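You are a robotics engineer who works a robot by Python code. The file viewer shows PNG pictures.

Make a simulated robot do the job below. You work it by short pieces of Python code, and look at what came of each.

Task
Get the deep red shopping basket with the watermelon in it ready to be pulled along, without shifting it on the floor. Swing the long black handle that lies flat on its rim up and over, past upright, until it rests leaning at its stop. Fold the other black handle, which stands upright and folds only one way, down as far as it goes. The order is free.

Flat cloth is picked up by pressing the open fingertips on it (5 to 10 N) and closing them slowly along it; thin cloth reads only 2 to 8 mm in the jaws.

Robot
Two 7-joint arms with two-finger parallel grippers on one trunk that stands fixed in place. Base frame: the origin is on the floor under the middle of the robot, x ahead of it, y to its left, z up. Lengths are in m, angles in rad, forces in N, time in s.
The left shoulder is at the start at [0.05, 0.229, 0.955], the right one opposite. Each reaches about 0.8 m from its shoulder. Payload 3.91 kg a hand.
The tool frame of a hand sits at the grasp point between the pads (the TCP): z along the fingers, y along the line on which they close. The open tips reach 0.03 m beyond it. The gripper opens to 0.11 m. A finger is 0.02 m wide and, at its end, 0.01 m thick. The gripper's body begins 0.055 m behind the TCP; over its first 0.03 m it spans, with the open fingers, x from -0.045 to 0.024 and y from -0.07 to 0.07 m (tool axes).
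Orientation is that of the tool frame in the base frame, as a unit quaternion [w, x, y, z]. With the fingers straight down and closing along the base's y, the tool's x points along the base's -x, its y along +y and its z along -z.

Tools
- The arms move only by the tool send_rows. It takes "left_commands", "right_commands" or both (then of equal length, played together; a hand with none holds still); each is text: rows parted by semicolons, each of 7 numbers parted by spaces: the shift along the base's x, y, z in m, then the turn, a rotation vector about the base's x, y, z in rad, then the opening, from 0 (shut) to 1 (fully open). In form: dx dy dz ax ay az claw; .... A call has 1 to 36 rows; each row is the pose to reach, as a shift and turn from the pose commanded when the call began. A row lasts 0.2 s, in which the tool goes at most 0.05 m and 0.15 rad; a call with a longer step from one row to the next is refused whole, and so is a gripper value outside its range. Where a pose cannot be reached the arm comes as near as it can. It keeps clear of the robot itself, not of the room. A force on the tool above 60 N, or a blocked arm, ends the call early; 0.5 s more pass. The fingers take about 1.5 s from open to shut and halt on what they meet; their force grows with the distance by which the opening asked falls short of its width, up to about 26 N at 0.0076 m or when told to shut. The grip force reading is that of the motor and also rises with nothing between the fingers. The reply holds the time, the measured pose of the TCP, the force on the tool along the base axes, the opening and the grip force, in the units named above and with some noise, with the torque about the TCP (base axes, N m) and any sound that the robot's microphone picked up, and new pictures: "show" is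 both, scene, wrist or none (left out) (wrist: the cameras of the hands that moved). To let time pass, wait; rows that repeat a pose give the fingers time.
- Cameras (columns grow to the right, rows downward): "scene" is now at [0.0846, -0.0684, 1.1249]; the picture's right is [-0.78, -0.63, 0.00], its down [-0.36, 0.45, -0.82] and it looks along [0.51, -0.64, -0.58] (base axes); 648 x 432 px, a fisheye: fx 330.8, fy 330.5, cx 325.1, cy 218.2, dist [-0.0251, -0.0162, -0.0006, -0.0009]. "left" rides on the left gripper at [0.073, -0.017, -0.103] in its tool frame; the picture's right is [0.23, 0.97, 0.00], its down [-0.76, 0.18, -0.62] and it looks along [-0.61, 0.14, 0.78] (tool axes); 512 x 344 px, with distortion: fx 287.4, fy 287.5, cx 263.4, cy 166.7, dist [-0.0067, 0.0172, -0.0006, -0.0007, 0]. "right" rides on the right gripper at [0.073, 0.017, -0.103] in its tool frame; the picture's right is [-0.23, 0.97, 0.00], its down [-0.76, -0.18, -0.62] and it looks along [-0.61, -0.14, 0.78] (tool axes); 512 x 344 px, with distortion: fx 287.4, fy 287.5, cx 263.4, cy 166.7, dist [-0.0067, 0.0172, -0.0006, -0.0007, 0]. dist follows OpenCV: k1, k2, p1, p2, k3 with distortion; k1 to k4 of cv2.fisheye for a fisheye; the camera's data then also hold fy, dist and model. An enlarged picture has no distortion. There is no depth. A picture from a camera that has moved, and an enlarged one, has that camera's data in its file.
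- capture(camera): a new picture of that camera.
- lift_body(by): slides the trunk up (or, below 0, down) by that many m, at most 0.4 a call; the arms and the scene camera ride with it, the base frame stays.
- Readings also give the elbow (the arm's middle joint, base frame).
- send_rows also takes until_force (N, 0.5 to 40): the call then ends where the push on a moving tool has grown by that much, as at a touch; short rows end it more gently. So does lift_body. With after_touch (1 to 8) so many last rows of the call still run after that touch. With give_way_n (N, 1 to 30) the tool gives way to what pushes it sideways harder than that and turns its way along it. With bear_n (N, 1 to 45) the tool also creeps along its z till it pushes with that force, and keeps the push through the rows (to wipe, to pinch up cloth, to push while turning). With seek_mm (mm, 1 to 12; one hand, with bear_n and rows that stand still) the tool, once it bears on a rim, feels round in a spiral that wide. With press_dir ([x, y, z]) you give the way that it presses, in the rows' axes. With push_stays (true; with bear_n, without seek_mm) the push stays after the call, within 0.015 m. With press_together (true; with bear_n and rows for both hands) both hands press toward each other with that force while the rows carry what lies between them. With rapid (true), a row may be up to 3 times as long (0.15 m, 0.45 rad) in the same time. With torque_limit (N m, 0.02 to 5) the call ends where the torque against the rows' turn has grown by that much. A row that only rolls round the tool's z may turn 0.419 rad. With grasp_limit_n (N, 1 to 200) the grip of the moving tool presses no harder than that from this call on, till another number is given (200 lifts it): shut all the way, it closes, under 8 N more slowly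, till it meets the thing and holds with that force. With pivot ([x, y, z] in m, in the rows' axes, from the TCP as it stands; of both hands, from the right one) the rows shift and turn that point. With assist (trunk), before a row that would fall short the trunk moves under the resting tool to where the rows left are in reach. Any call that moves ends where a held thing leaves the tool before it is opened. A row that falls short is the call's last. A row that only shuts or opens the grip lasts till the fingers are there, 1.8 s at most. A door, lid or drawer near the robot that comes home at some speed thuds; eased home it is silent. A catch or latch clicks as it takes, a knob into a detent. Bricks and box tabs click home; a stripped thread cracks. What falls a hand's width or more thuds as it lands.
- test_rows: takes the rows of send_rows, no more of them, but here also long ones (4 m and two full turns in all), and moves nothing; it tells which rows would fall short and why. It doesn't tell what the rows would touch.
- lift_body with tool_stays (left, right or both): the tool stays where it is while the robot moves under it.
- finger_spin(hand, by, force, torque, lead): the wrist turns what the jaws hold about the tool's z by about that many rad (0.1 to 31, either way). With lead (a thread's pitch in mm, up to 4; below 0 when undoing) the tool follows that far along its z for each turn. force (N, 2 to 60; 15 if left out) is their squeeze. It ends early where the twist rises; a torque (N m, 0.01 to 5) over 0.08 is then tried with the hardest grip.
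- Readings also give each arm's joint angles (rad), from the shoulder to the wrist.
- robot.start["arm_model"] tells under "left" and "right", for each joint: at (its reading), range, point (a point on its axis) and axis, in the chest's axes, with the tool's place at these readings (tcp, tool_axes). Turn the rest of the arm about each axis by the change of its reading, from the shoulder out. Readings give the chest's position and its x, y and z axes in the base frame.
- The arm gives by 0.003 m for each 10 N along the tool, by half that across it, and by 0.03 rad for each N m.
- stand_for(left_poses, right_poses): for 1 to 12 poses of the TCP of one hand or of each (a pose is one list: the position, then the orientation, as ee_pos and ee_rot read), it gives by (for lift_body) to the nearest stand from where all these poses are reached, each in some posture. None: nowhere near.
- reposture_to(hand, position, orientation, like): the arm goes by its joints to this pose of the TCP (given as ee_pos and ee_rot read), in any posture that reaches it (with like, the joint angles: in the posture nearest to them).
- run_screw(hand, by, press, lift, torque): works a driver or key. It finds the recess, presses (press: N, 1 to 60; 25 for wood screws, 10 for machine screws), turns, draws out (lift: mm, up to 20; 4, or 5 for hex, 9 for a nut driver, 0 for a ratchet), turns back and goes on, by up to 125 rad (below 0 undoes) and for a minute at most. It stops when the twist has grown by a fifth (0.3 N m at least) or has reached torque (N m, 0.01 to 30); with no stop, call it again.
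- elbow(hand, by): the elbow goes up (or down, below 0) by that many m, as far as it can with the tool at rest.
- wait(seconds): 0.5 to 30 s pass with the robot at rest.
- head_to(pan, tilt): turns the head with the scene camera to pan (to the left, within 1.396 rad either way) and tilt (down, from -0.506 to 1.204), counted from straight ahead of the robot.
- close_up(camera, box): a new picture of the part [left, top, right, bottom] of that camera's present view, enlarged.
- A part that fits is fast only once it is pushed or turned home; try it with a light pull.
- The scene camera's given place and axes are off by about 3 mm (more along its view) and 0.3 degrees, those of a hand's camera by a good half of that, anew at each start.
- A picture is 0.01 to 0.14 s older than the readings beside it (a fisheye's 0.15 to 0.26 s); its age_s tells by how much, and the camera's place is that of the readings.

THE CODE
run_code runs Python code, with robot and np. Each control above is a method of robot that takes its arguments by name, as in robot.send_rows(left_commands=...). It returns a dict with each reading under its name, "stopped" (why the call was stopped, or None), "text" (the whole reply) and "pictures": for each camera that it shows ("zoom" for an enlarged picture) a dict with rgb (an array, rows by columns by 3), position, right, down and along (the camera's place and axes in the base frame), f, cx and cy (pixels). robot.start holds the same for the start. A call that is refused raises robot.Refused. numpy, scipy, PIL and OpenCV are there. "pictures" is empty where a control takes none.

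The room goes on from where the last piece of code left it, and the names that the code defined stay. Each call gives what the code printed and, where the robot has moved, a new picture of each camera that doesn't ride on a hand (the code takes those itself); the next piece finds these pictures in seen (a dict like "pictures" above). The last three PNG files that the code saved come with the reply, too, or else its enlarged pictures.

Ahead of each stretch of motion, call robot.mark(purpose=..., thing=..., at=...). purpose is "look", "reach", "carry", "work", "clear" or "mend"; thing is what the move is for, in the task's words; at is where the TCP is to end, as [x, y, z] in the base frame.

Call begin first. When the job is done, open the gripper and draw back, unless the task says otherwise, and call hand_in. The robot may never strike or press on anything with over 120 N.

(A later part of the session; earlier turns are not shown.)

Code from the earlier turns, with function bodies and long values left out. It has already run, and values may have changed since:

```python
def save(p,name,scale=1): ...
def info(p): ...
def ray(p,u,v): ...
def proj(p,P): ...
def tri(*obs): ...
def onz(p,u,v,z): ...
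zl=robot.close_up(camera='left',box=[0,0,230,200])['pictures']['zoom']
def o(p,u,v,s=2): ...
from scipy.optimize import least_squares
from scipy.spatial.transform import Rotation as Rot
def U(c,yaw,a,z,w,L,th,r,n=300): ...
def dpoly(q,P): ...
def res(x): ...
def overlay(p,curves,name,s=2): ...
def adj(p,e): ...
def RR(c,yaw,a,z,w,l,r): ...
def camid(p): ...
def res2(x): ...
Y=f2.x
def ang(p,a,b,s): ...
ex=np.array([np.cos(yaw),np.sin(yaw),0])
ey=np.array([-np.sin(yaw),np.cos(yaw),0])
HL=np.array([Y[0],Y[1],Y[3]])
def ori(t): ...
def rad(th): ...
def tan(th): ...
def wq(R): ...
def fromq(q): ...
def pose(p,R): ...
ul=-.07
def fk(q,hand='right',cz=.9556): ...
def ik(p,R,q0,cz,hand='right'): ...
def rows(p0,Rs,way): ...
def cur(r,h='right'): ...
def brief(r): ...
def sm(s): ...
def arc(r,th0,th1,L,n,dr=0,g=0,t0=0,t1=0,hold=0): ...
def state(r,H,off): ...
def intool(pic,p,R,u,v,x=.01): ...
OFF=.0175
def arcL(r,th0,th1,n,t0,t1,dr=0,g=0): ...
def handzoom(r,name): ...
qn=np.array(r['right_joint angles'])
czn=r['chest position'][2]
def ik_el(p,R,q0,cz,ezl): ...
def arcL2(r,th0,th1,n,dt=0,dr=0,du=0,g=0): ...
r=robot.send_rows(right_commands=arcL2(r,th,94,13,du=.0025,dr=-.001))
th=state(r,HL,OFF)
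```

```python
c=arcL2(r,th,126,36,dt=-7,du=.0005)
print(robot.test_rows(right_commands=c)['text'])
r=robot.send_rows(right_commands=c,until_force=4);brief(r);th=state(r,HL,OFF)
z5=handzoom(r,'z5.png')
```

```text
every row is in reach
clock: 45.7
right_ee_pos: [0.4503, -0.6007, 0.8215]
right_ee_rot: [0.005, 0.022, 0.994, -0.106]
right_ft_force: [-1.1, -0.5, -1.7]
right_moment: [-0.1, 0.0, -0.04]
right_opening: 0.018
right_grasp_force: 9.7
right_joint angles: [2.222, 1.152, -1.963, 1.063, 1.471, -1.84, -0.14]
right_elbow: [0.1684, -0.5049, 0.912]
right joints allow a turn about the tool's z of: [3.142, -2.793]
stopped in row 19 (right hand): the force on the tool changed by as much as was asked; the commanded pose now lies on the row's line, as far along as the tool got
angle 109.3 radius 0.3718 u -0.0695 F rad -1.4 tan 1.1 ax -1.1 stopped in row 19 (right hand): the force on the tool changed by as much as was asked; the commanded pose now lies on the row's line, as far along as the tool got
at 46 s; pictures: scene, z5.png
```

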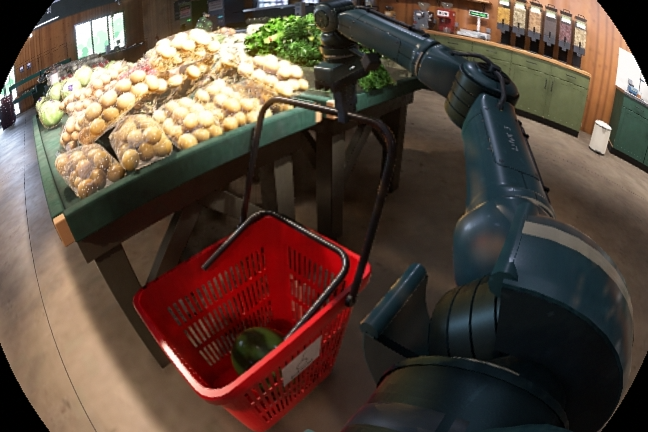

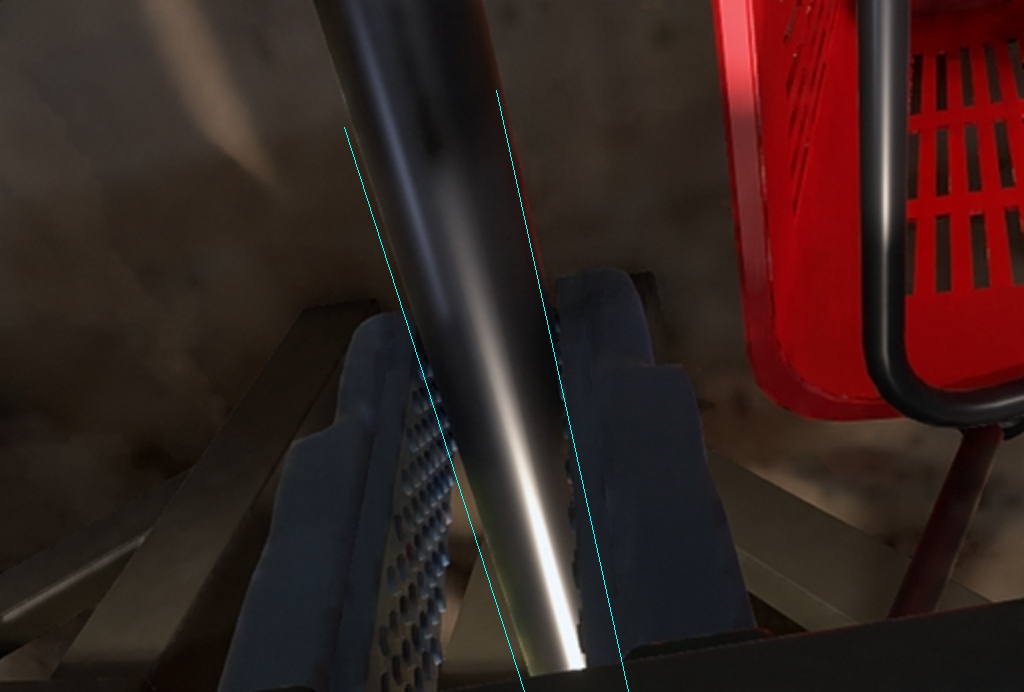

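```python
c=arcL2(r,th,126,26,dt=-3.5,dr=-.0005,du=-.0003)
r=robot.send_rows(right_commands=c,until_force=5);brief(r);th=state(r,HL,OFF)
z5=handzoom(r,'z5.png')
```

```text
clock: 51.3
right_ee_pos: [0.4452, -0.6825, 0.7763]
right_ee_rot: [0.005, 0.021, 0.991, -0.129]
right_ft_force: [1.9, 2.1, -0.5]
right_moment: [0.04, -0.01, -0.03]
right_opening: 0.0173
right_grasp_force: 10.8
right_joint angles: [2.08, 1.14, -1.953, 0.775, 1.417, -1.667, -0.389]
right_elbow: [0.1808, -0.5027, 0.8989]
right joints allow a turn about the tool's z of: [3.316, -2.618]
stopped in row 25 (right hand): the force on the tool changed by as much as was asked; the commanded pose now lies on the row's line, as far along as the tool got
angle 123.9 radius 0.3687 u -0.0701 F rad -1.6 tan -1.5 ax 1.8 stopped in row 25 (right hand): the force on the tool changed by as much as was asked; the commanded pose now lies on the row's line, as far along as the tool got
at 51 s; pictures: scene, z5.png
```

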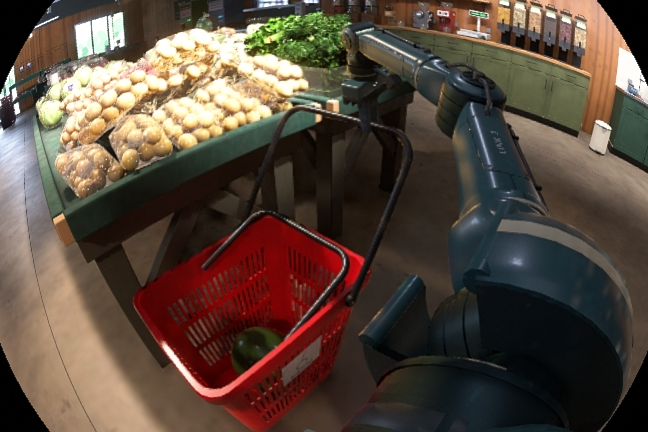

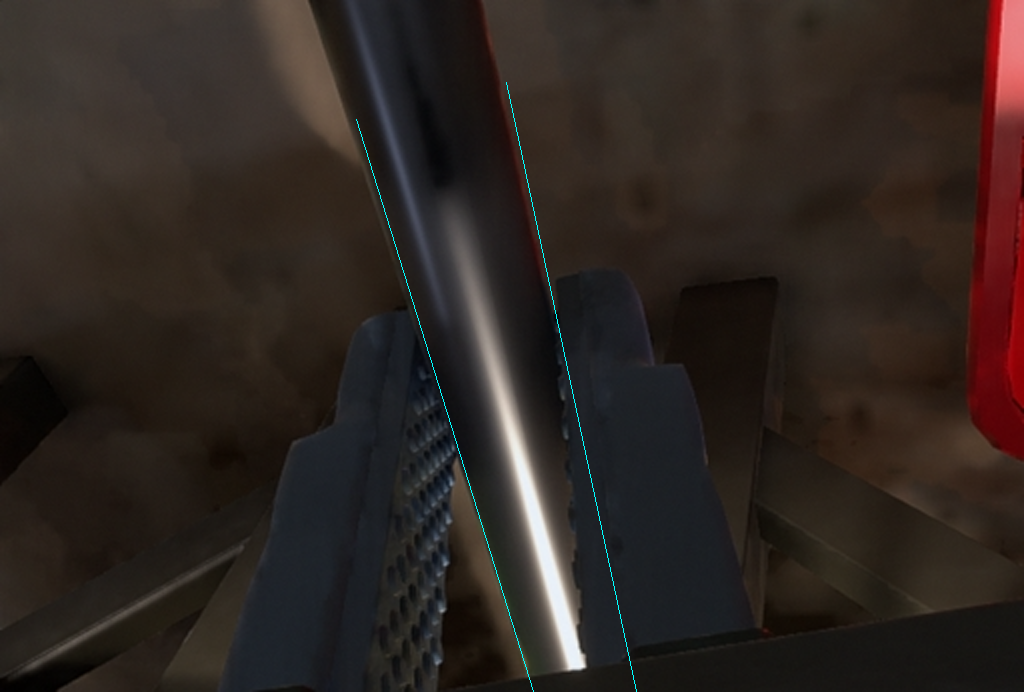

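```python
c=arcL2(r,th,134,24,dt=-3,du=.0004)
print(robot.test_rows(right_commands=c)['text'])
r=robot.send_rows(right_commands=c,until_force=4.5);brief(r);th=state(r,HL,OFF)
z5=handzoom(r,'z5.png')
```

```text
every row is in reach
clock: 52.3
right_ee_pos: [0.4452, -0.6824, 0.7762]
right_ee_rot: [0.006, 0.021, 0.991, -0.133]
right_ft_force: [0.8, 0.1, 0.2]
right_moment: [0.08, -0.04, 0.02]
right_opening: 0.0173
right_grasp_force: 10.4
right_joint angles: [2.079, 1.143, -1.95, 0.789, 1.405, -1.665, -0.38]
right_elbow: [0.1802, -0.5023, 0.8988]
right joints allow a turn about the tool's z of: [3.316, -2.618]
stopped in row 3 (right hand): the force on the tool changed by as much as was asked; the commanded pose now lies on the row's line, as far along as the tool got
angle 124.0 radius 0.3686 u -0.0700 F rad 0.1 tan -0.2 ax 0.8 stopped in row 3 (right hand): the force on the tool changed by as much as was asked; the commanded pose now lies on the row's line, as far along as the tool got
at 52 s; pictures: scene, z5.png
```

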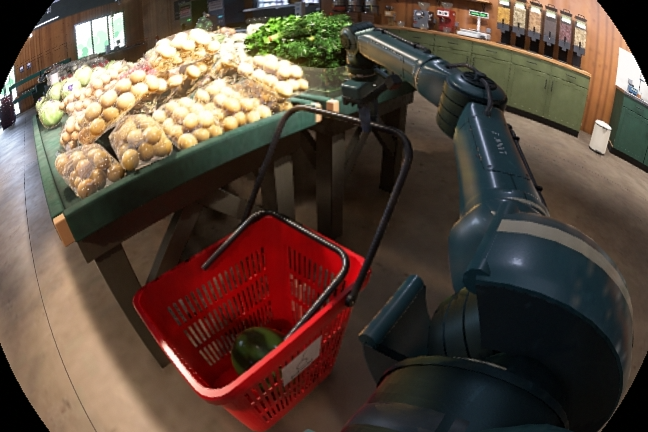

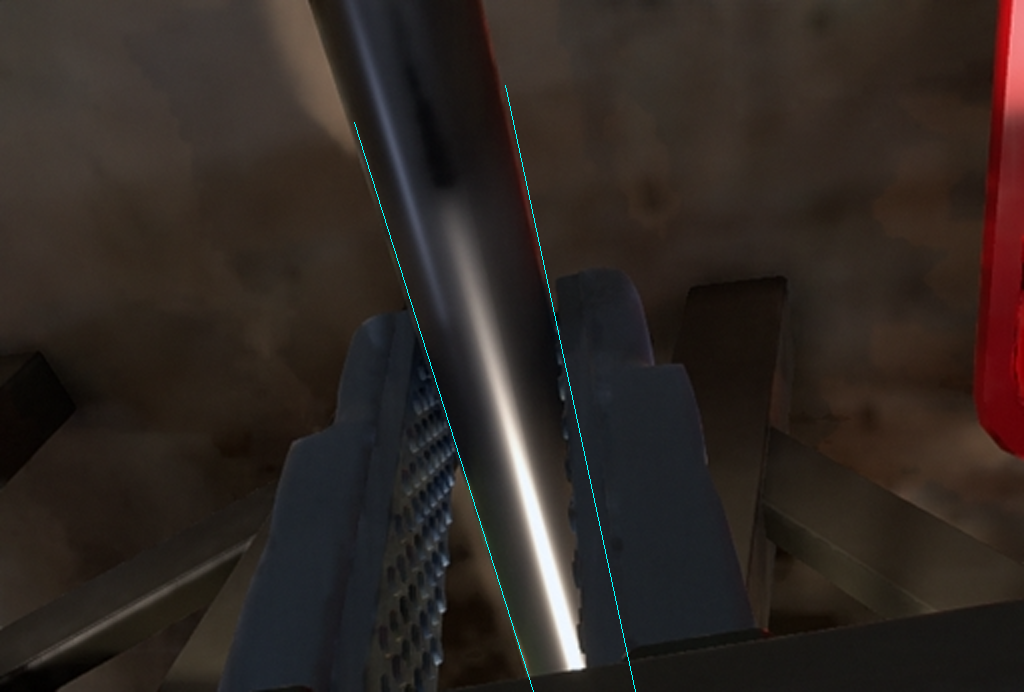

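```python
p0,Rs=cur(r);zt=Rs.as_matrix()[:,2]
end=p0-.11*zt+[-.03,.02,0]
W=[(p0,Rs,.45),(p0-.012*zt,Rs,.55),(p0-.035*zt,Rs,.67),(p0-.062*zt+[-.005,.003,0],Rs,.79),(p0-.09*zt+[-.017,.011,0],Rs,.9),(end,Rs,1)]
t=robot.test_rows(right_commands=rows(p0,Rs,W))['text'];print(t)
if 'every row' in t:
    robot.mark(purpose='clear',thing='long black handle',at=[float(v) for v in end])
    r=robot.send_rows(right_commands=rows(p0,Rs,W),show='wrist');brief(r)
    zf=robot.close_up(camera='scene',box=[110,70,450,432])['pictures']['zoom']
    E=Y[20:].reshape(3,6)
    cs=[U(Y[:2],Y[2],0,Y[3],Y[4],Y[5],np.radians(124),Y[7]),U(Y[:2],Y[2],Y[8],Y[9],Y[10],Y[11],np.radians(159),Y[13]),RR(Y[:2],Y[2],*Y[14:19])]
    overlay(adj(zf,E[0]),cs,'zf.png',1.7);overlay(r['pictures']['right'],[],'r2.png')
```

```text
every row is in reach
clock: 54.4
right_ee_pos: [0.4147, -0.6335, 0.8848]
right_ee_rot: [0.005, 0.025, 0.99, -0.136]
right_ft_force: [-0.1, -0.4, -0.3]
right_moment: [0.0, 0.0, -0.02]
right_opening: 0.1101
right_grasp_force: 0.1
right_joint angles: [2.316, 1.15, -1.868, 0.969, 1.299, -1.977, -0.297]
right_elbow: [0.1638, -0.505, 0.9247]
right joints allow a turn about the tool's z of: [3.316, -2.618]
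at 54 s; pictures: scene, zf.png, r2.png
```

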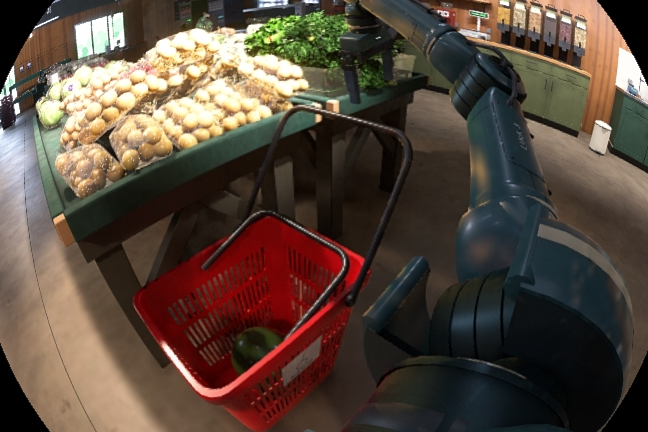

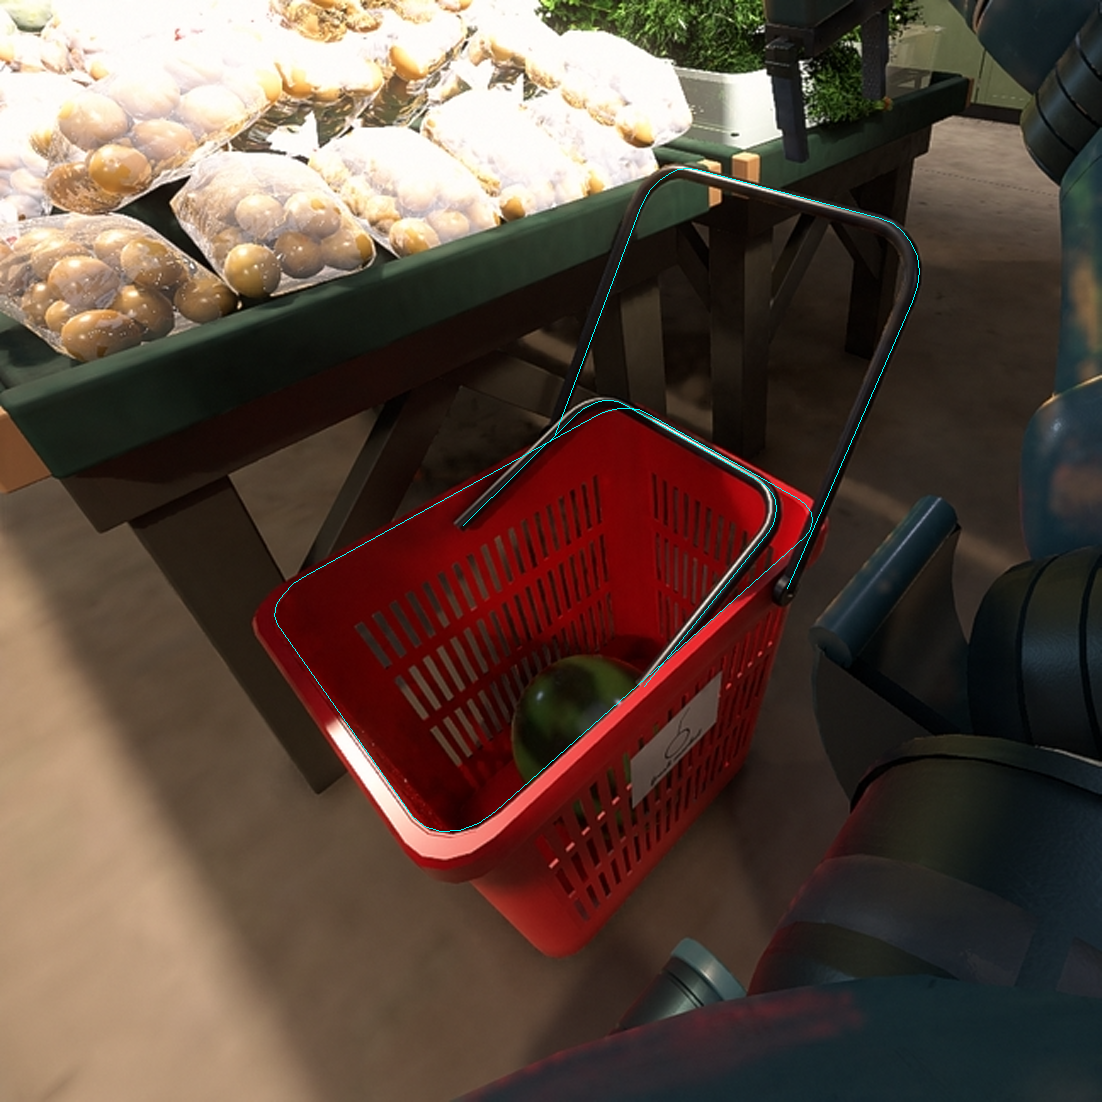

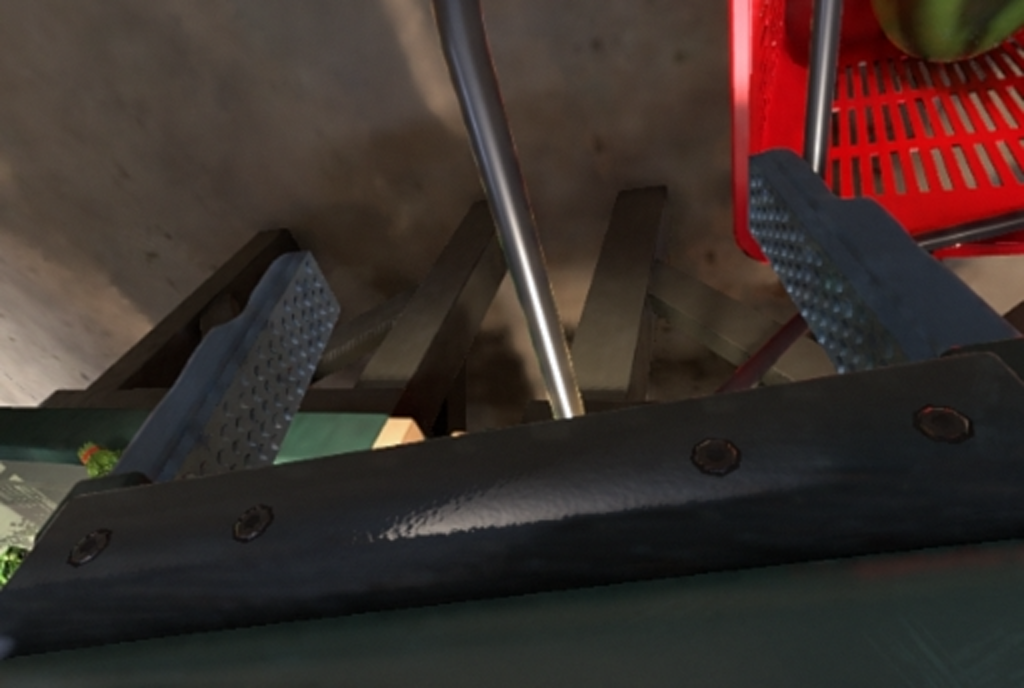

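```python
pw=r['pictures']['right']
P,e=tri(o(adj(zf,E[0]),721,203,1.7),o(pw,387,419));print(P,e,'u',(P-HL)@ex,'a',(P-HL)@ey)
P2=np.array([.784,-.047,.704]);print('u',(P2-HL)@ex,'handle outer u',Y[4]+.009)
```

```text
[ 0.8361 -1.019   0.5903] [0.0249, 0.0249] u 0.33838133872830983 a -0.5159625041923873
u 0.2330684281200053 handle outer u 0.20263322027884148
at 54 s; pictures: none, as the robot has not moved
```

```python
za_=adj(zf,E[0])
for k in[(52,477),(400,335),(600,252),(721,203)]:
    P=onz(*o(za_,*k,1.7),.704);print(P,'u %.3f a %.3f'%((P-HL)@ex,(P-HL)@ey))
P=onz(*o(pw,387,419),.704);print(P,'u %.3f a %.3f'%((P-HL)@ex,(P-HL)@ey))
```

```text
[ 0.6504 -0.0622  0.704 ] u 0.101 a 0.429
[ 0.6516 -0.31    0.704 ] u 0.115 a 0.182
[ 0.6558 -0.5521  0.704 ] u 0.133 a -0.060
[ 0.6564 -0.7653  0.704 ] u 0.145 a -0.272
[ 0.6696 -0.8925  0.704 ] u 0.165 a -0.399
at 54 s; pictures: none, as the robot has not moved
```

```python
print(tri(o(za_,52,477,1.7),o(zl,699,547)))
zt1=robot.close_up(camera='scene',box=[255,85,350,165])['pictures']['zoom'];save(zt1,'zt1.png',1.5)
zt2=robot.close_up(camera='right',box=[130,170,300,260])['pictures']['zoom'];save(zt2,'zt2.png',2)
```

```text
(array([ 0.7463, -0.063 ,  0.654 ]), [0.002, 0.002])
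at 54 s; pictures: zt1.png, zt2.png
```

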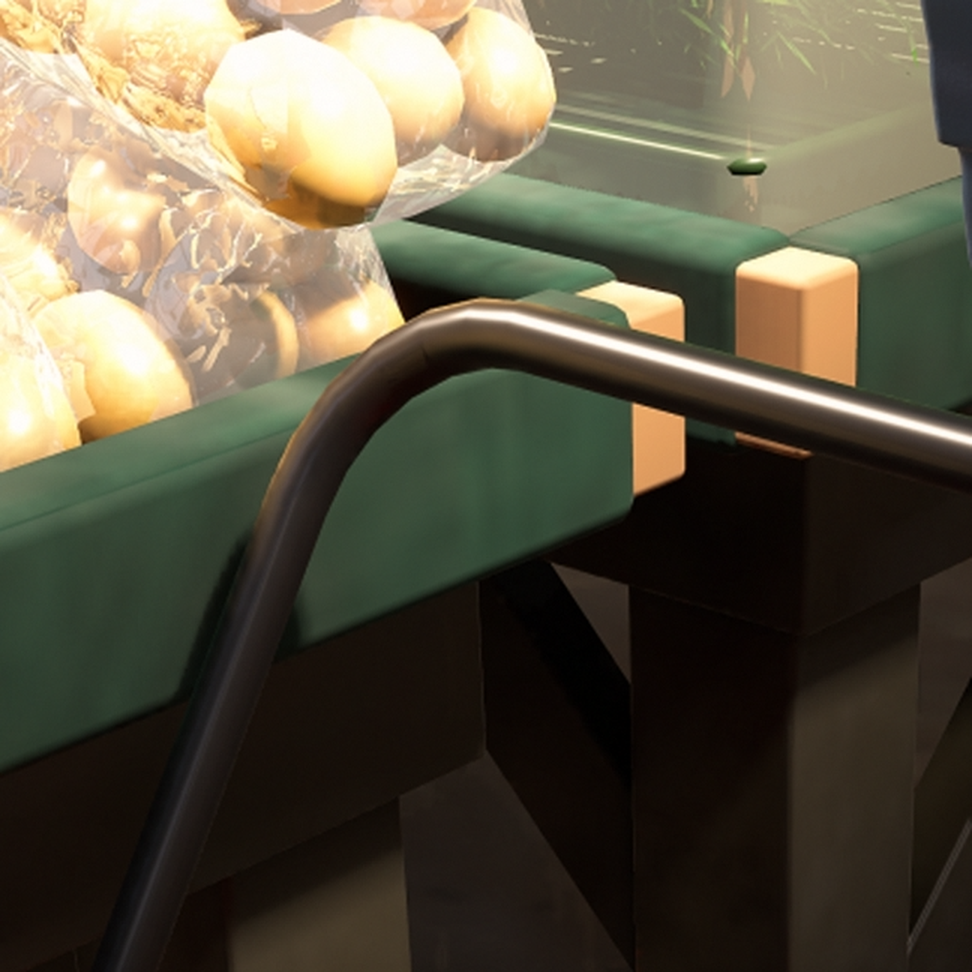

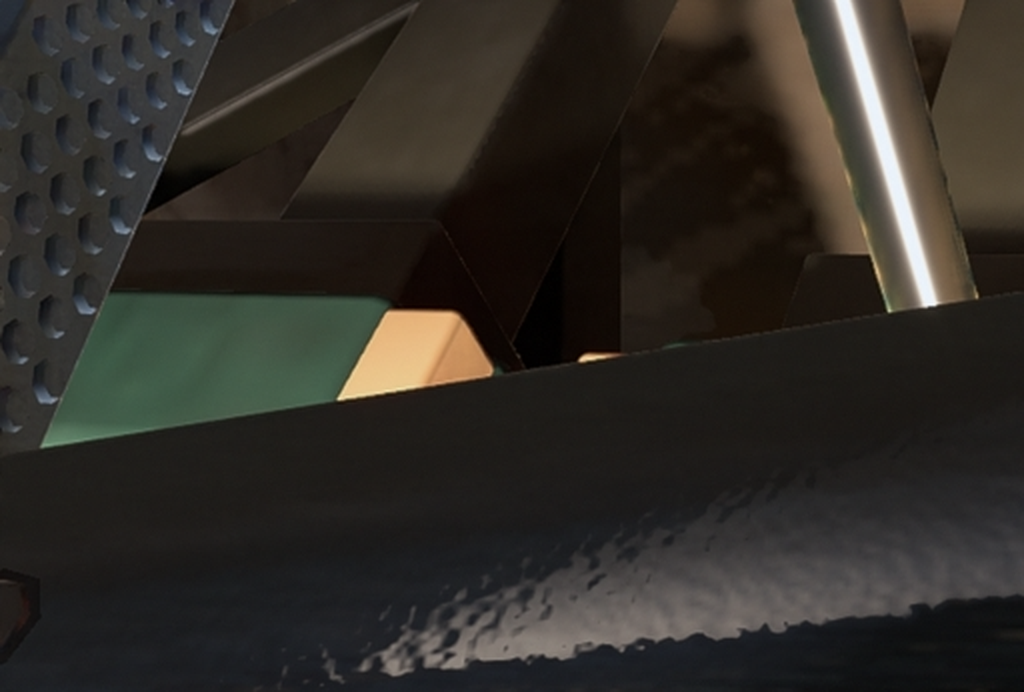

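```python
zs=adj(zt1,E[0])
print(tri(o(zs,805,457,1.5),o(zt2,458,311)),tri(o(zs,685,476,1.5),o(zt2,584,354)),tri(o(zs,631,516,1.5),o(zt2,668,345)))
G,_=tri(o(zs,631,516,1.5),o(zt2,668,345))
for k in[(52,477),(400,335),(600,252)]: print(onz(*o(za_,*k,1.7),G[2]))
print(onz(*o(zs,290,655,1.5),G[2]))
for zz in(G[2],.72): print('leg outer',HL+(Y[4]+.009)*ex+rad(124)*(zz-HL[2])/rad(124)[2])
```

```text
(array([ 0.7235, -0.9124,  0.6585]), [0.0004, 0.0004]) (array([ 0.7445, -0.8734,  0.6579]), [0.0001, 0.0001]) (array([ 0.7444, -0.8444,  0.6525]), [0.0005, 0.0005])
[ 0.7484 -0.061   0.6525]
[ 0.7498 -0.3516  0.6525]
[ 0.7547 -0.6355  0.6525]
[ 0.7436 -0.6866  0.6525]
leg outer [ 0.7214877  -0.63035139  0.6525    ]
leg outer [ 0.71899149 -0.67581224  0.72      ]
at 54 s; pictures: none, as the robot has not moved
```

Request:
hand_in()

```text
Handed in.
```

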